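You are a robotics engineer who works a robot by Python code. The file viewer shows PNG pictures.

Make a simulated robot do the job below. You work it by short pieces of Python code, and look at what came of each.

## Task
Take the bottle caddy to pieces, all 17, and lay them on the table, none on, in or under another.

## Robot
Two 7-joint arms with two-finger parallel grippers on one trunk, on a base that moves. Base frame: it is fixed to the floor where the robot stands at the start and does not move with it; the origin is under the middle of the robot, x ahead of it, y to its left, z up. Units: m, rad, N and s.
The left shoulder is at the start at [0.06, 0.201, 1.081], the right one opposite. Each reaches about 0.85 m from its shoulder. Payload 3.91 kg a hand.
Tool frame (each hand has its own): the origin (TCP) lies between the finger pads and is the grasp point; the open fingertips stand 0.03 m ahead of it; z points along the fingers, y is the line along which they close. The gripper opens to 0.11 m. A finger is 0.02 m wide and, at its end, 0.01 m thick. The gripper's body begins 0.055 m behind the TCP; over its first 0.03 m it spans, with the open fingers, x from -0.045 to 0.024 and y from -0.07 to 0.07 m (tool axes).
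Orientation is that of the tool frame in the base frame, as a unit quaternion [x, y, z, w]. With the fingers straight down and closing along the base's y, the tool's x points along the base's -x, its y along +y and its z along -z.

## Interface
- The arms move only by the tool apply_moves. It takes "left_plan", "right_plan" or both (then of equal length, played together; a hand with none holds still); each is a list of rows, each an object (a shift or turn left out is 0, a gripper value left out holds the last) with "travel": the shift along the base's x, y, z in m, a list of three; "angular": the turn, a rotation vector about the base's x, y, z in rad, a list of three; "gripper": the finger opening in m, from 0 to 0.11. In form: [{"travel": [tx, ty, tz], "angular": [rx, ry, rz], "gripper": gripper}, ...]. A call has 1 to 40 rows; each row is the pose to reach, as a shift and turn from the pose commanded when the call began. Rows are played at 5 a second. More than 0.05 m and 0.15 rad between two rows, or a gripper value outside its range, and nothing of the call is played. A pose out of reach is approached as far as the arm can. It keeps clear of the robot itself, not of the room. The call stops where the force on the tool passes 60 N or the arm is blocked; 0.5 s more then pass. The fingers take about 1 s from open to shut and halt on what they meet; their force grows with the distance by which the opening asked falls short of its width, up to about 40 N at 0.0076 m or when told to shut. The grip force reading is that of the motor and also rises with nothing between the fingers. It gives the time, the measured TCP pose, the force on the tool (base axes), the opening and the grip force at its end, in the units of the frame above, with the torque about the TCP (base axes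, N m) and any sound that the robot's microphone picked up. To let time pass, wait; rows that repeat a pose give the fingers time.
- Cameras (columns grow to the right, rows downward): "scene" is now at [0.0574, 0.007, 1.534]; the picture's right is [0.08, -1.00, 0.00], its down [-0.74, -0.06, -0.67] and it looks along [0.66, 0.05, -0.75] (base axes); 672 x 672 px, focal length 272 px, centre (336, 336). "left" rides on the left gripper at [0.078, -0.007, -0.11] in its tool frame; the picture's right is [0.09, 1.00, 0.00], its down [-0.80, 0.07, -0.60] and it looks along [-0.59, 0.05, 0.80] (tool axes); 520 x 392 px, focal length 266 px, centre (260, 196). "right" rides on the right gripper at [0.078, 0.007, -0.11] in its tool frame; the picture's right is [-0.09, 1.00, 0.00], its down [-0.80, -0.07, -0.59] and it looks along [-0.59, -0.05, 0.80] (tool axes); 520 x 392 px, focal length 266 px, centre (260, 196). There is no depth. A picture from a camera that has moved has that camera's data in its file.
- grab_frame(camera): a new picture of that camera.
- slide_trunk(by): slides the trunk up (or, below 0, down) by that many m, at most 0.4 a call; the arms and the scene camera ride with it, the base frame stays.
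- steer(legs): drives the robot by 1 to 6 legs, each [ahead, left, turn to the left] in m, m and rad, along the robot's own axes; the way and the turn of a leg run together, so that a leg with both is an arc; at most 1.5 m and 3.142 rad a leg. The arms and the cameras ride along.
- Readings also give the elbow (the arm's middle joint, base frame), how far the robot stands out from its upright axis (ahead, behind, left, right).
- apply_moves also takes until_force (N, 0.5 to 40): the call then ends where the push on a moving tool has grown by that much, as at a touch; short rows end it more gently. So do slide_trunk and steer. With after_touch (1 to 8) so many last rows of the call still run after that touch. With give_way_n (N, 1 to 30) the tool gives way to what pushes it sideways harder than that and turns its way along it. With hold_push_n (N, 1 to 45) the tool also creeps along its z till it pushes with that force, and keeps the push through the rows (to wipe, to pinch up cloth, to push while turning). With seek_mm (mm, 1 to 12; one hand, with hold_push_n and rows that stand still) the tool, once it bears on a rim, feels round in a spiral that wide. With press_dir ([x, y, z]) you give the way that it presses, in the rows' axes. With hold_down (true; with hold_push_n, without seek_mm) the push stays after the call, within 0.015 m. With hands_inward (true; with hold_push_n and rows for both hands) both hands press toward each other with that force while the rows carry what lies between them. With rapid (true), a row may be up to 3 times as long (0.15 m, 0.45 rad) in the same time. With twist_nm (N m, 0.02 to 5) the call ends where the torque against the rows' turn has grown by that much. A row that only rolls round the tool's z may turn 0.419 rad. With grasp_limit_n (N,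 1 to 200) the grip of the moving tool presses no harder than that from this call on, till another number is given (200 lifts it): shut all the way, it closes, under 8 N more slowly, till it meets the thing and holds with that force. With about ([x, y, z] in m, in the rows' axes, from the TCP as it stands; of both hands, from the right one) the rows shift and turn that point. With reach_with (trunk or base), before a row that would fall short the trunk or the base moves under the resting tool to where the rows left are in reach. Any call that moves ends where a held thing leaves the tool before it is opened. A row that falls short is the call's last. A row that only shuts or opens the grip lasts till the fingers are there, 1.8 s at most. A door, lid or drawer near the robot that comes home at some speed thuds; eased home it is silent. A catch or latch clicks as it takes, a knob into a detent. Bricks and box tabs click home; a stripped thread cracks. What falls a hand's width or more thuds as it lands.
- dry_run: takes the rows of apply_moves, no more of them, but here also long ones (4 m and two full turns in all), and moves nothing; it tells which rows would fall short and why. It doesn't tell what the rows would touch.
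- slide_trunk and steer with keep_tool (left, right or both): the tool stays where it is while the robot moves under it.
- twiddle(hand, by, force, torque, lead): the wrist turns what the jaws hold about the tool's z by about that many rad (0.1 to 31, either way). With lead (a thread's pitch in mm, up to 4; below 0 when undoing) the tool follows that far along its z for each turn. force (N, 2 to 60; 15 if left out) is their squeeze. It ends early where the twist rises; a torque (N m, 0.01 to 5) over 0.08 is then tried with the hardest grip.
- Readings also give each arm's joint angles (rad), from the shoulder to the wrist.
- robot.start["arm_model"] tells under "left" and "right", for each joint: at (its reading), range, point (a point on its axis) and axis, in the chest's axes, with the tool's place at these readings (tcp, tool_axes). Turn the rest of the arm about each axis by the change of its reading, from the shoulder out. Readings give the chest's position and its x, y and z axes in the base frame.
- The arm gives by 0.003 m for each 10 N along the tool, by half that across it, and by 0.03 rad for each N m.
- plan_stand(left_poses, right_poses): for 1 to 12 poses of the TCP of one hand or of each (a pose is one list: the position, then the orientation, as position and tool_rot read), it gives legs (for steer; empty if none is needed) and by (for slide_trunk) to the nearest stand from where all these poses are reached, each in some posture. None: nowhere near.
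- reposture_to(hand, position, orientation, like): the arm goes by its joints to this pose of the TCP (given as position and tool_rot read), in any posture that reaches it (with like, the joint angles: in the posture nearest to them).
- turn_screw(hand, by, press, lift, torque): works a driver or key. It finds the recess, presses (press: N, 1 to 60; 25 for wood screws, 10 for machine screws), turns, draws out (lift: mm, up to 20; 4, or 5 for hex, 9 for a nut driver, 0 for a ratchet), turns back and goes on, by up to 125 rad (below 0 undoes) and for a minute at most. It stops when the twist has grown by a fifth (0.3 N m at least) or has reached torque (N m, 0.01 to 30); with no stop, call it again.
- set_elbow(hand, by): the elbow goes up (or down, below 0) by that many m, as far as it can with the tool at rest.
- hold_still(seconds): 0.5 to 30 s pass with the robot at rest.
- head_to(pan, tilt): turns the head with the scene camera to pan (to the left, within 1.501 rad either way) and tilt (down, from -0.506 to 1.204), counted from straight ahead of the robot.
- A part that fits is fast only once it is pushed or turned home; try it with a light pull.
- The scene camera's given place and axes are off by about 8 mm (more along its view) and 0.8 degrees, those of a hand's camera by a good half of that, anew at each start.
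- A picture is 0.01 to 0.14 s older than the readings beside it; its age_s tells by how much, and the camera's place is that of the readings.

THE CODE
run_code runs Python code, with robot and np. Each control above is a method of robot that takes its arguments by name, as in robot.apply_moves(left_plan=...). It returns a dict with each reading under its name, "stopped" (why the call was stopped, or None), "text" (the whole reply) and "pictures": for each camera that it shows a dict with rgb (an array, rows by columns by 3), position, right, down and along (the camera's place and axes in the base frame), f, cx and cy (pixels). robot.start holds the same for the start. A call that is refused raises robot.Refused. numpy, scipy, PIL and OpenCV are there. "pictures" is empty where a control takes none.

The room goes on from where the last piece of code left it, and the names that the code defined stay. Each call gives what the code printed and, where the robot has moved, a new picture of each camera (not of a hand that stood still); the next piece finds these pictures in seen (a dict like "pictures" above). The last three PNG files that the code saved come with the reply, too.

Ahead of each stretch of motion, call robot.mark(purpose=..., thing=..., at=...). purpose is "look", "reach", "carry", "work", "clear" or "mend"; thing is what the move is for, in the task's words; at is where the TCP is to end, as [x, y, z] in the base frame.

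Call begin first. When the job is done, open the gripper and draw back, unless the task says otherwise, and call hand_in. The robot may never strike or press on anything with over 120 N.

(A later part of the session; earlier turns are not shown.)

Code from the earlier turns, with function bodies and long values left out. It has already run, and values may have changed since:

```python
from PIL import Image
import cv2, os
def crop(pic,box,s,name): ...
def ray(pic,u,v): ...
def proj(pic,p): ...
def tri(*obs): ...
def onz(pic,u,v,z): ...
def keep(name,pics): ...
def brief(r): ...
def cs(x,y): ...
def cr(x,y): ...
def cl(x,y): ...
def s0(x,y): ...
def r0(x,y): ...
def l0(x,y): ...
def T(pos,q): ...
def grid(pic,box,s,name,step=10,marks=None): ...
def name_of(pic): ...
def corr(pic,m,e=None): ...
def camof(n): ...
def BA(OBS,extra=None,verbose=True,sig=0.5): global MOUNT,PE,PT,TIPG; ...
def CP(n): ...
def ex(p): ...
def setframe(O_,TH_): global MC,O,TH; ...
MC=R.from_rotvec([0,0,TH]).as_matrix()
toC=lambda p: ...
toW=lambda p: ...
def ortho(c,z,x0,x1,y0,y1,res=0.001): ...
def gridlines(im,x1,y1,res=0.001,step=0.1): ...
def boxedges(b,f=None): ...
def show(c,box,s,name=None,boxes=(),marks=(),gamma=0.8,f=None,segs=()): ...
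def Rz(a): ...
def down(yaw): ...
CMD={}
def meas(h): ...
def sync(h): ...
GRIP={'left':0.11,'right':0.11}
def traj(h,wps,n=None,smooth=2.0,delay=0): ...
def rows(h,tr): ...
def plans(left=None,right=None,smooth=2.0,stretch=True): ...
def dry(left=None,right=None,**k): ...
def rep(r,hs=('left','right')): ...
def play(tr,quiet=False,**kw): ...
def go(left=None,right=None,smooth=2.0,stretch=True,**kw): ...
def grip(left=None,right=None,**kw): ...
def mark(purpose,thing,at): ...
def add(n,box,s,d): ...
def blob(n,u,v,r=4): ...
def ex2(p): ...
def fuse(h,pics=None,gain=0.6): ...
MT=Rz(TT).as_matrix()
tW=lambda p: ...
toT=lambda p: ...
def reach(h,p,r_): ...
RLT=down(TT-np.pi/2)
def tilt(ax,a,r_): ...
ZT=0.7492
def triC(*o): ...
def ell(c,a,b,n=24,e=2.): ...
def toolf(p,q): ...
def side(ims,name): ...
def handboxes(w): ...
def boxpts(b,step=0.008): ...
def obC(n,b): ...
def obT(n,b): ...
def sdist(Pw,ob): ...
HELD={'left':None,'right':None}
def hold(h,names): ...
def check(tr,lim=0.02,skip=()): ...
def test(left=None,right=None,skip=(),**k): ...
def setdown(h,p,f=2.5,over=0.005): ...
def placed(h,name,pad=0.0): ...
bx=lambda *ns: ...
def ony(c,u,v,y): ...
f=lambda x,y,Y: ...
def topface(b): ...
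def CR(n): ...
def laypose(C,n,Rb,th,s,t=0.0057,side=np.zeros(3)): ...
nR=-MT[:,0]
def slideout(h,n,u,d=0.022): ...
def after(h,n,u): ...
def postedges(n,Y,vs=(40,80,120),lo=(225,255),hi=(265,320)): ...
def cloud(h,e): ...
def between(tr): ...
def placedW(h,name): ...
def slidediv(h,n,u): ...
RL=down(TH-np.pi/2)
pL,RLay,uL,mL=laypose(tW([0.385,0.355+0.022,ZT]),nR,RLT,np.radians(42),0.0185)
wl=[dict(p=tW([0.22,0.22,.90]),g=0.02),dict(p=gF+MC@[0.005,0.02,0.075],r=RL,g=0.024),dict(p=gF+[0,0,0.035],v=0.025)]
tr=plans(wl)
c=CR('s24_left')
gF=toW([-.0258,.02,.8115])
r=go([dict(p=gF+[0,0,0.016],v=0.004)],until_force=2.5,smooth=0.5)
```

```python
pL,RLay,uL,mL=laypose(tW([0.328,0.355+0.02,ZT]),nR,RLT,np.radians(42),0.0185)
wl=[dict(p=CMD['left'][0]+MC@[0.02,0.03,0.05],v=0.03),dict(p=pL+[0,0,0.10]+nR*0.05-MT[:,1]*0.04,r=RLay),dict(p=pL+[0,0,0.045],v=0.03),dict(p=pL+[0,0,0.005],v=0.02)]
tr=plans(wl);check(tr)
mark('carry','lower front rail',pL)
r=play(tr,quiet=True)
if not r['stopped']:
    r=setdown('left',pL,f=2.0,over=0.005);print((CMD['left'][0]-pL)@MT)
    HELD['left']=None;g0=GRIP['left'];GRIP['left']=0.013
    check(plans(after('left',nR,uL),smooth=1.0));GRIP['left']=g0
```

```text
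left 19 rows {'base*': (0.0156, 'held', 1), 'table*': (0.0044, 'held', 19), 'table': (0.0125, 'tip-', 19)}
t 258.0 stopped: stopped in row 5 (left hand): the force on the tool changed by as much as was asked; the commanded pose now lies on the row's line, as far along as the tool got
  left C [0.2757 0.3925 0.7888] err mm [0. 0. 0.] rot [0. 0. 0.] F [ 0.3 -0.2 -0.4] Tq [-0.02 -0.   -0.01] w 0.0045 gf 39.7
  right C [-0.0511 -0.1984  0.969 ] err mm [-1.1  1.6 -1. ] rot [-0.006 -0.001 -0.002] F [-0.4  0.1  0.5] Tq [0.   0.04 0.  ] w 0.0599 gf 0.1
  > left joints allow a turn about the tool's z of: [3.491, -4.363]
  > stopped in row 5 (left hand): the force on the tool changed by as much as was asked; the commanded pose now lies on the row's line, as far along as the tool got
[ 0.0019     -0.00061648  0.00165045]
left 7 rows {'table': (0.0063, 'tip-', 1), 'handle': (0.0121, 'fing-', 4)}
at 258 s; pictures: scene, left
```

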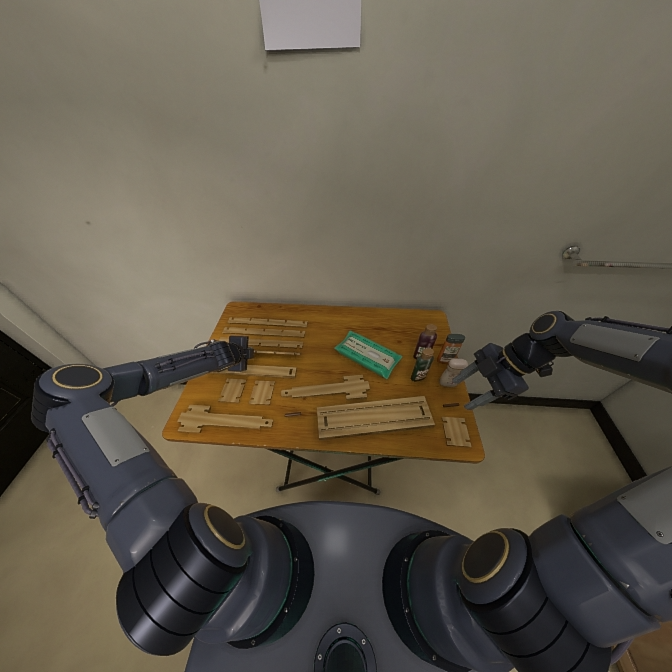

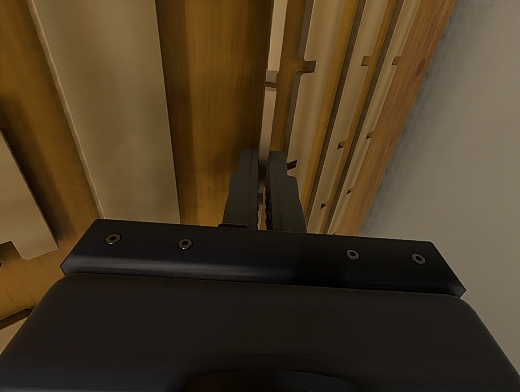

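```python
end=tW([0.14,0.48,1.0])
mark('clear','lower front rail',end)
r=grip(left=0.013,quiet=True)
r=go(after('left',nR,uL),smooth=1.0,quiet=True)
r=go([dict(p=CMD['left'][0]+[0,0,0.05],g=0.04),dict(p=end,g=0.11,r=tilt(MT[:,1],-0.35,RLT))],[dict(p=CMD['right'][0]+[0,0,0.05]-MC[:,1]*0.03,g=0.11)])
```

```text
t 263.4 stopped: None
  left C [0.1365 0.5257 0.9989] err mm [-2.5 -0.7 -1.1] rot [-0.004 -0.002 -0.002] F [ 0.9  0.  -0.1] Tq [ 0.    0.01 -0.01] w 0.11 gf 0.0
  right C [-0.0507 -0.2279  1.0181] err mm [-0.7  2.1 -1.9] rot [-0.009 -0.    -0.005] F [-0.2 -0.5  0.5] Tq [-0.01 -0.04 -0.01] w 0.1083 gf 0.1
  > left joints allow a turn about the tool's z of: [1.571, -5.934]
  > right joints allow a turn about the tool's z of: [5.411, -1.92]
at 263 s; pictures: scene, right, left
```

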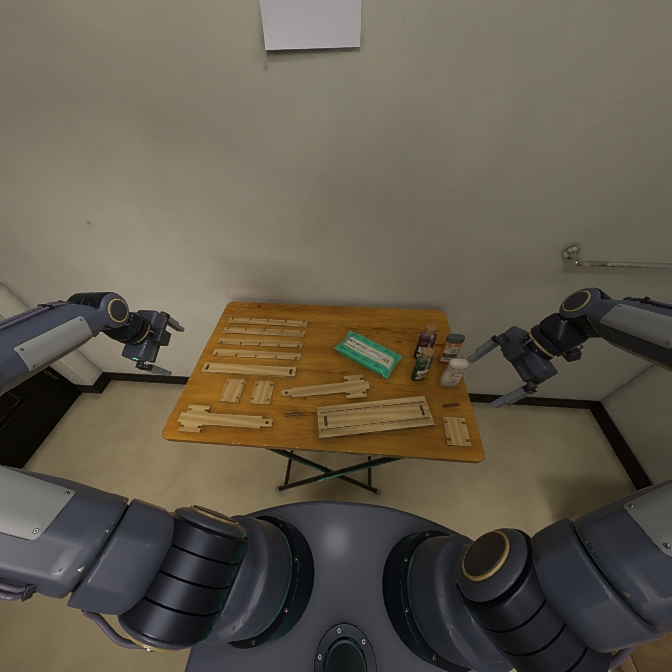

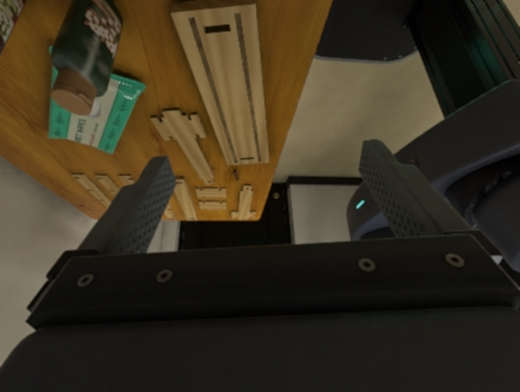

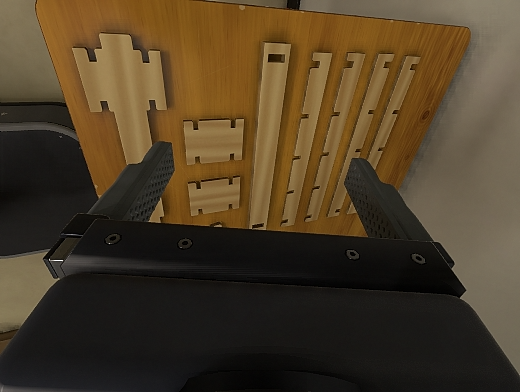

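```python
keep('s25',seen)
def orthoT(c,z,res=0.0007):
    xs=np.arange(0.63,-0.03,-res);ys=np.arange(0.58,-0.40,-res);X,Y=np.meshgrid(xs,ys,indexing='ij')
    uv=proj(c,tW(np.stack([X,Y,np.full_like(X,z)],-1))).astype(np.float32)-0.5
    return (255*(cv2.remap(c['rgb'],uv[...,0],uv[...,1],cv2.INTER_CUBIC)/255.)**0.75).astype(np.uint8)
Image.fromarray(orthoT(CP('s25_scene'),ZT+0.005)).save('a.png')
show(CP('s25_scene'),(150,290,500,470),4,'b.png')
show(CP('s25_left'),(0,0,520,240),2.7,'c.png',gamma=0.6)
```

```text
at 263 s; pictures: a.png, b.png, c.png
```

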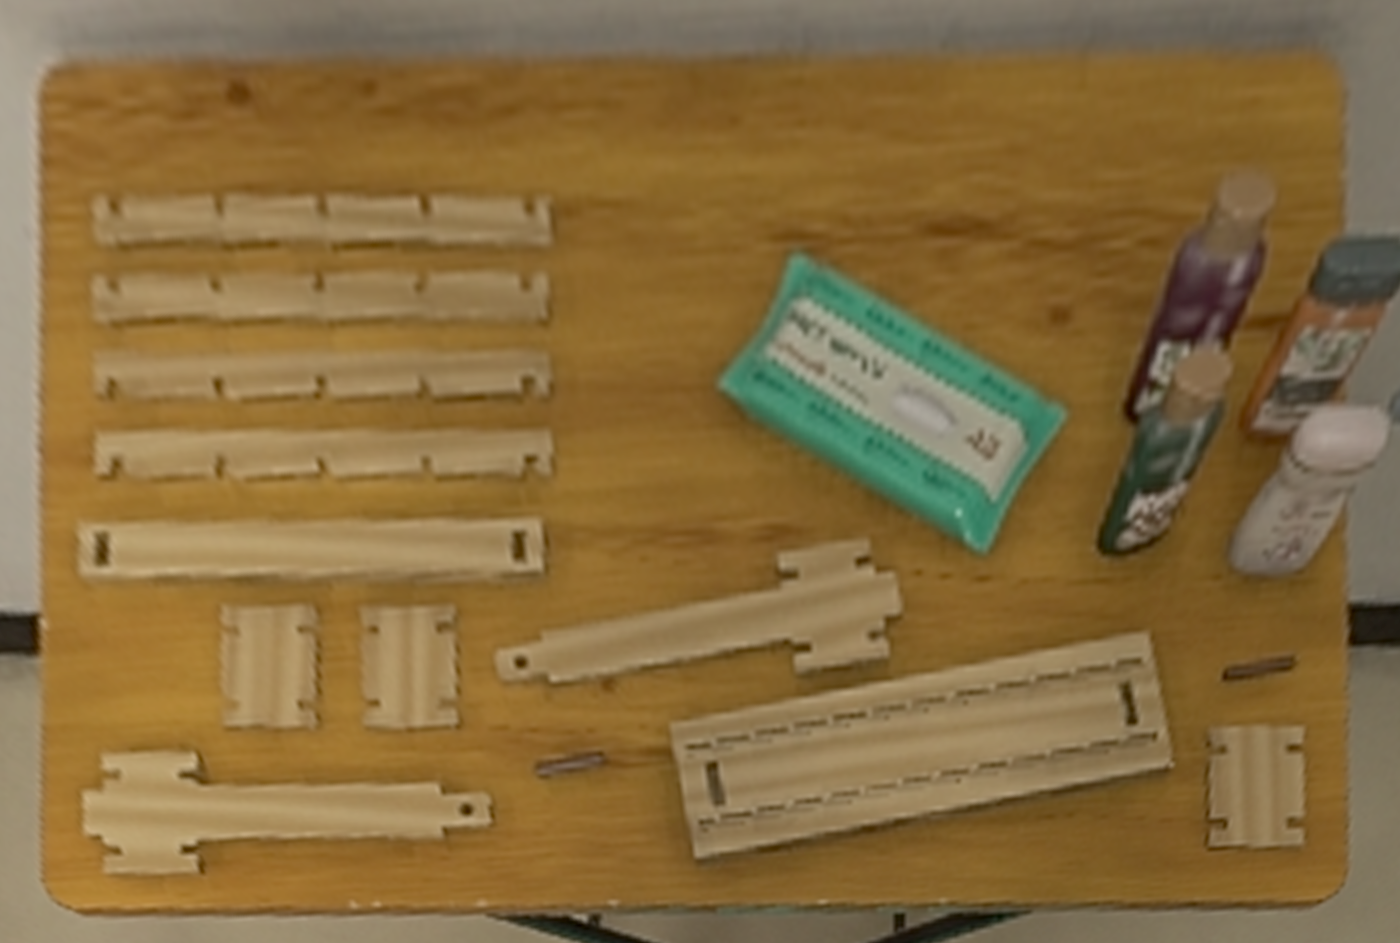

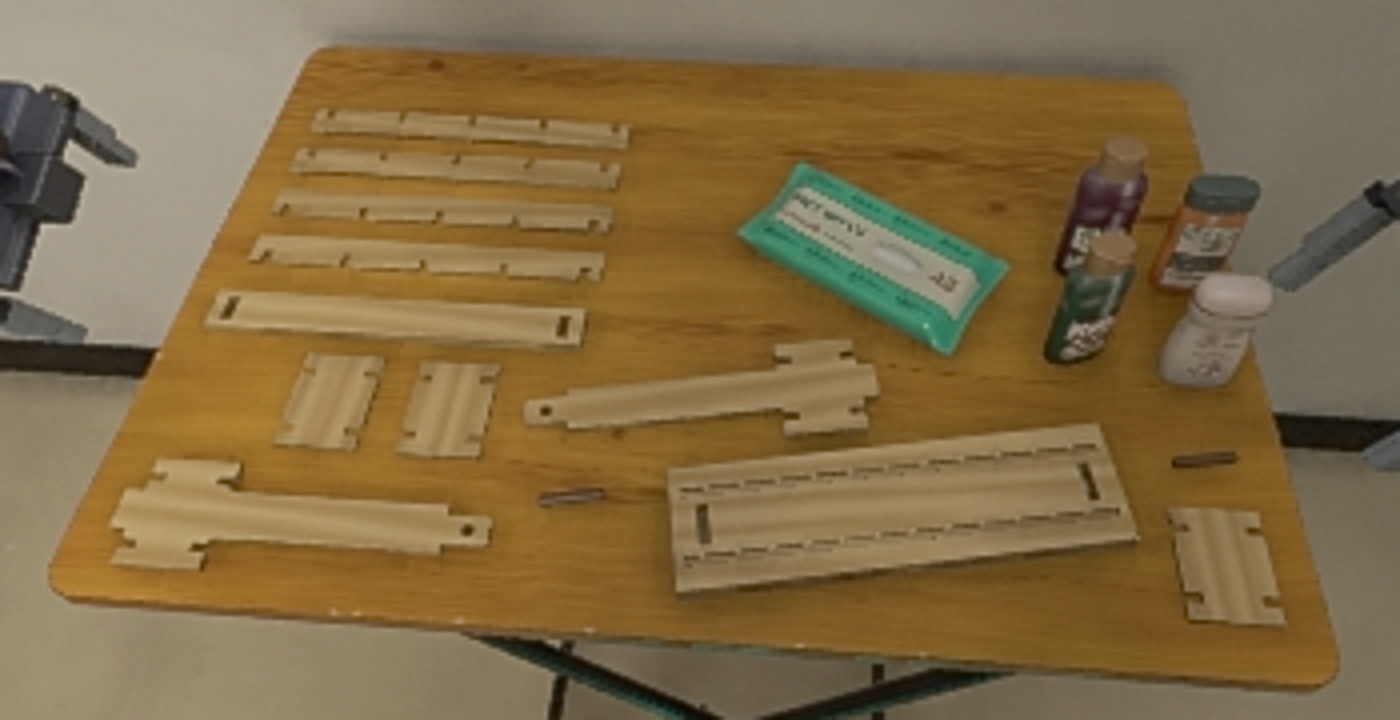

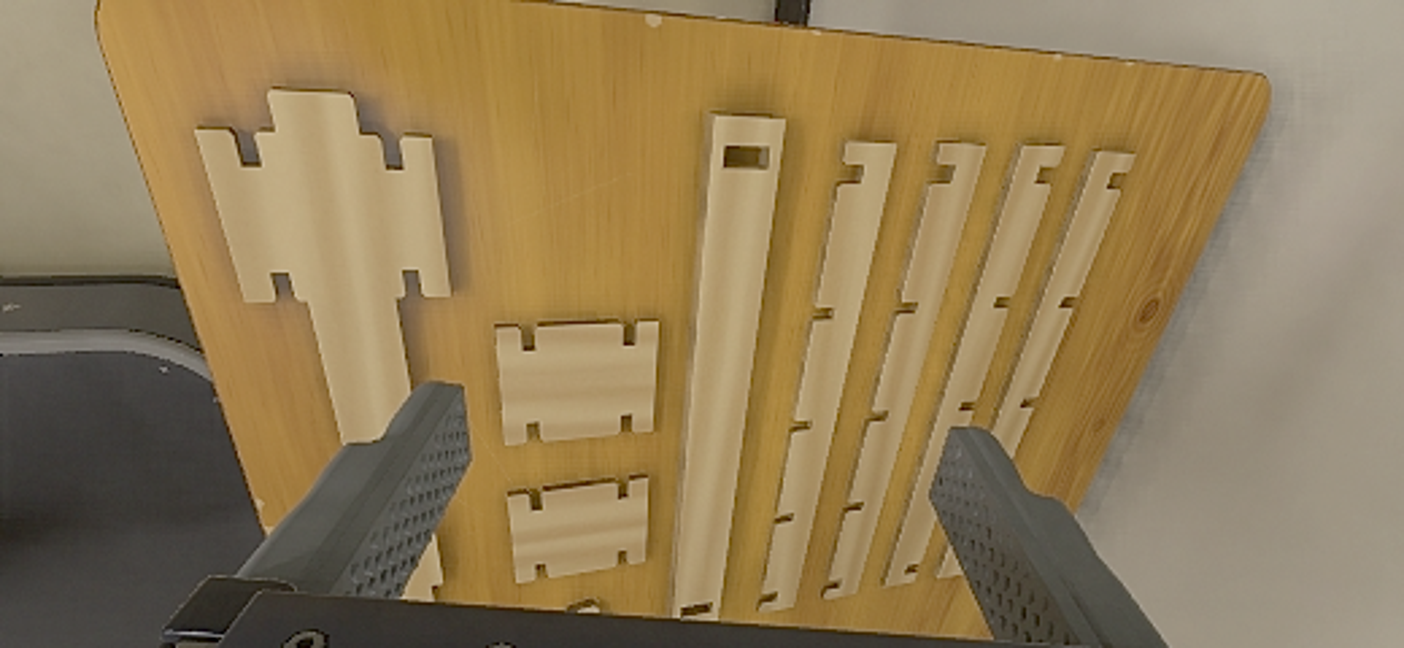

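Request:
hand_in()

```text
Handed in.
```

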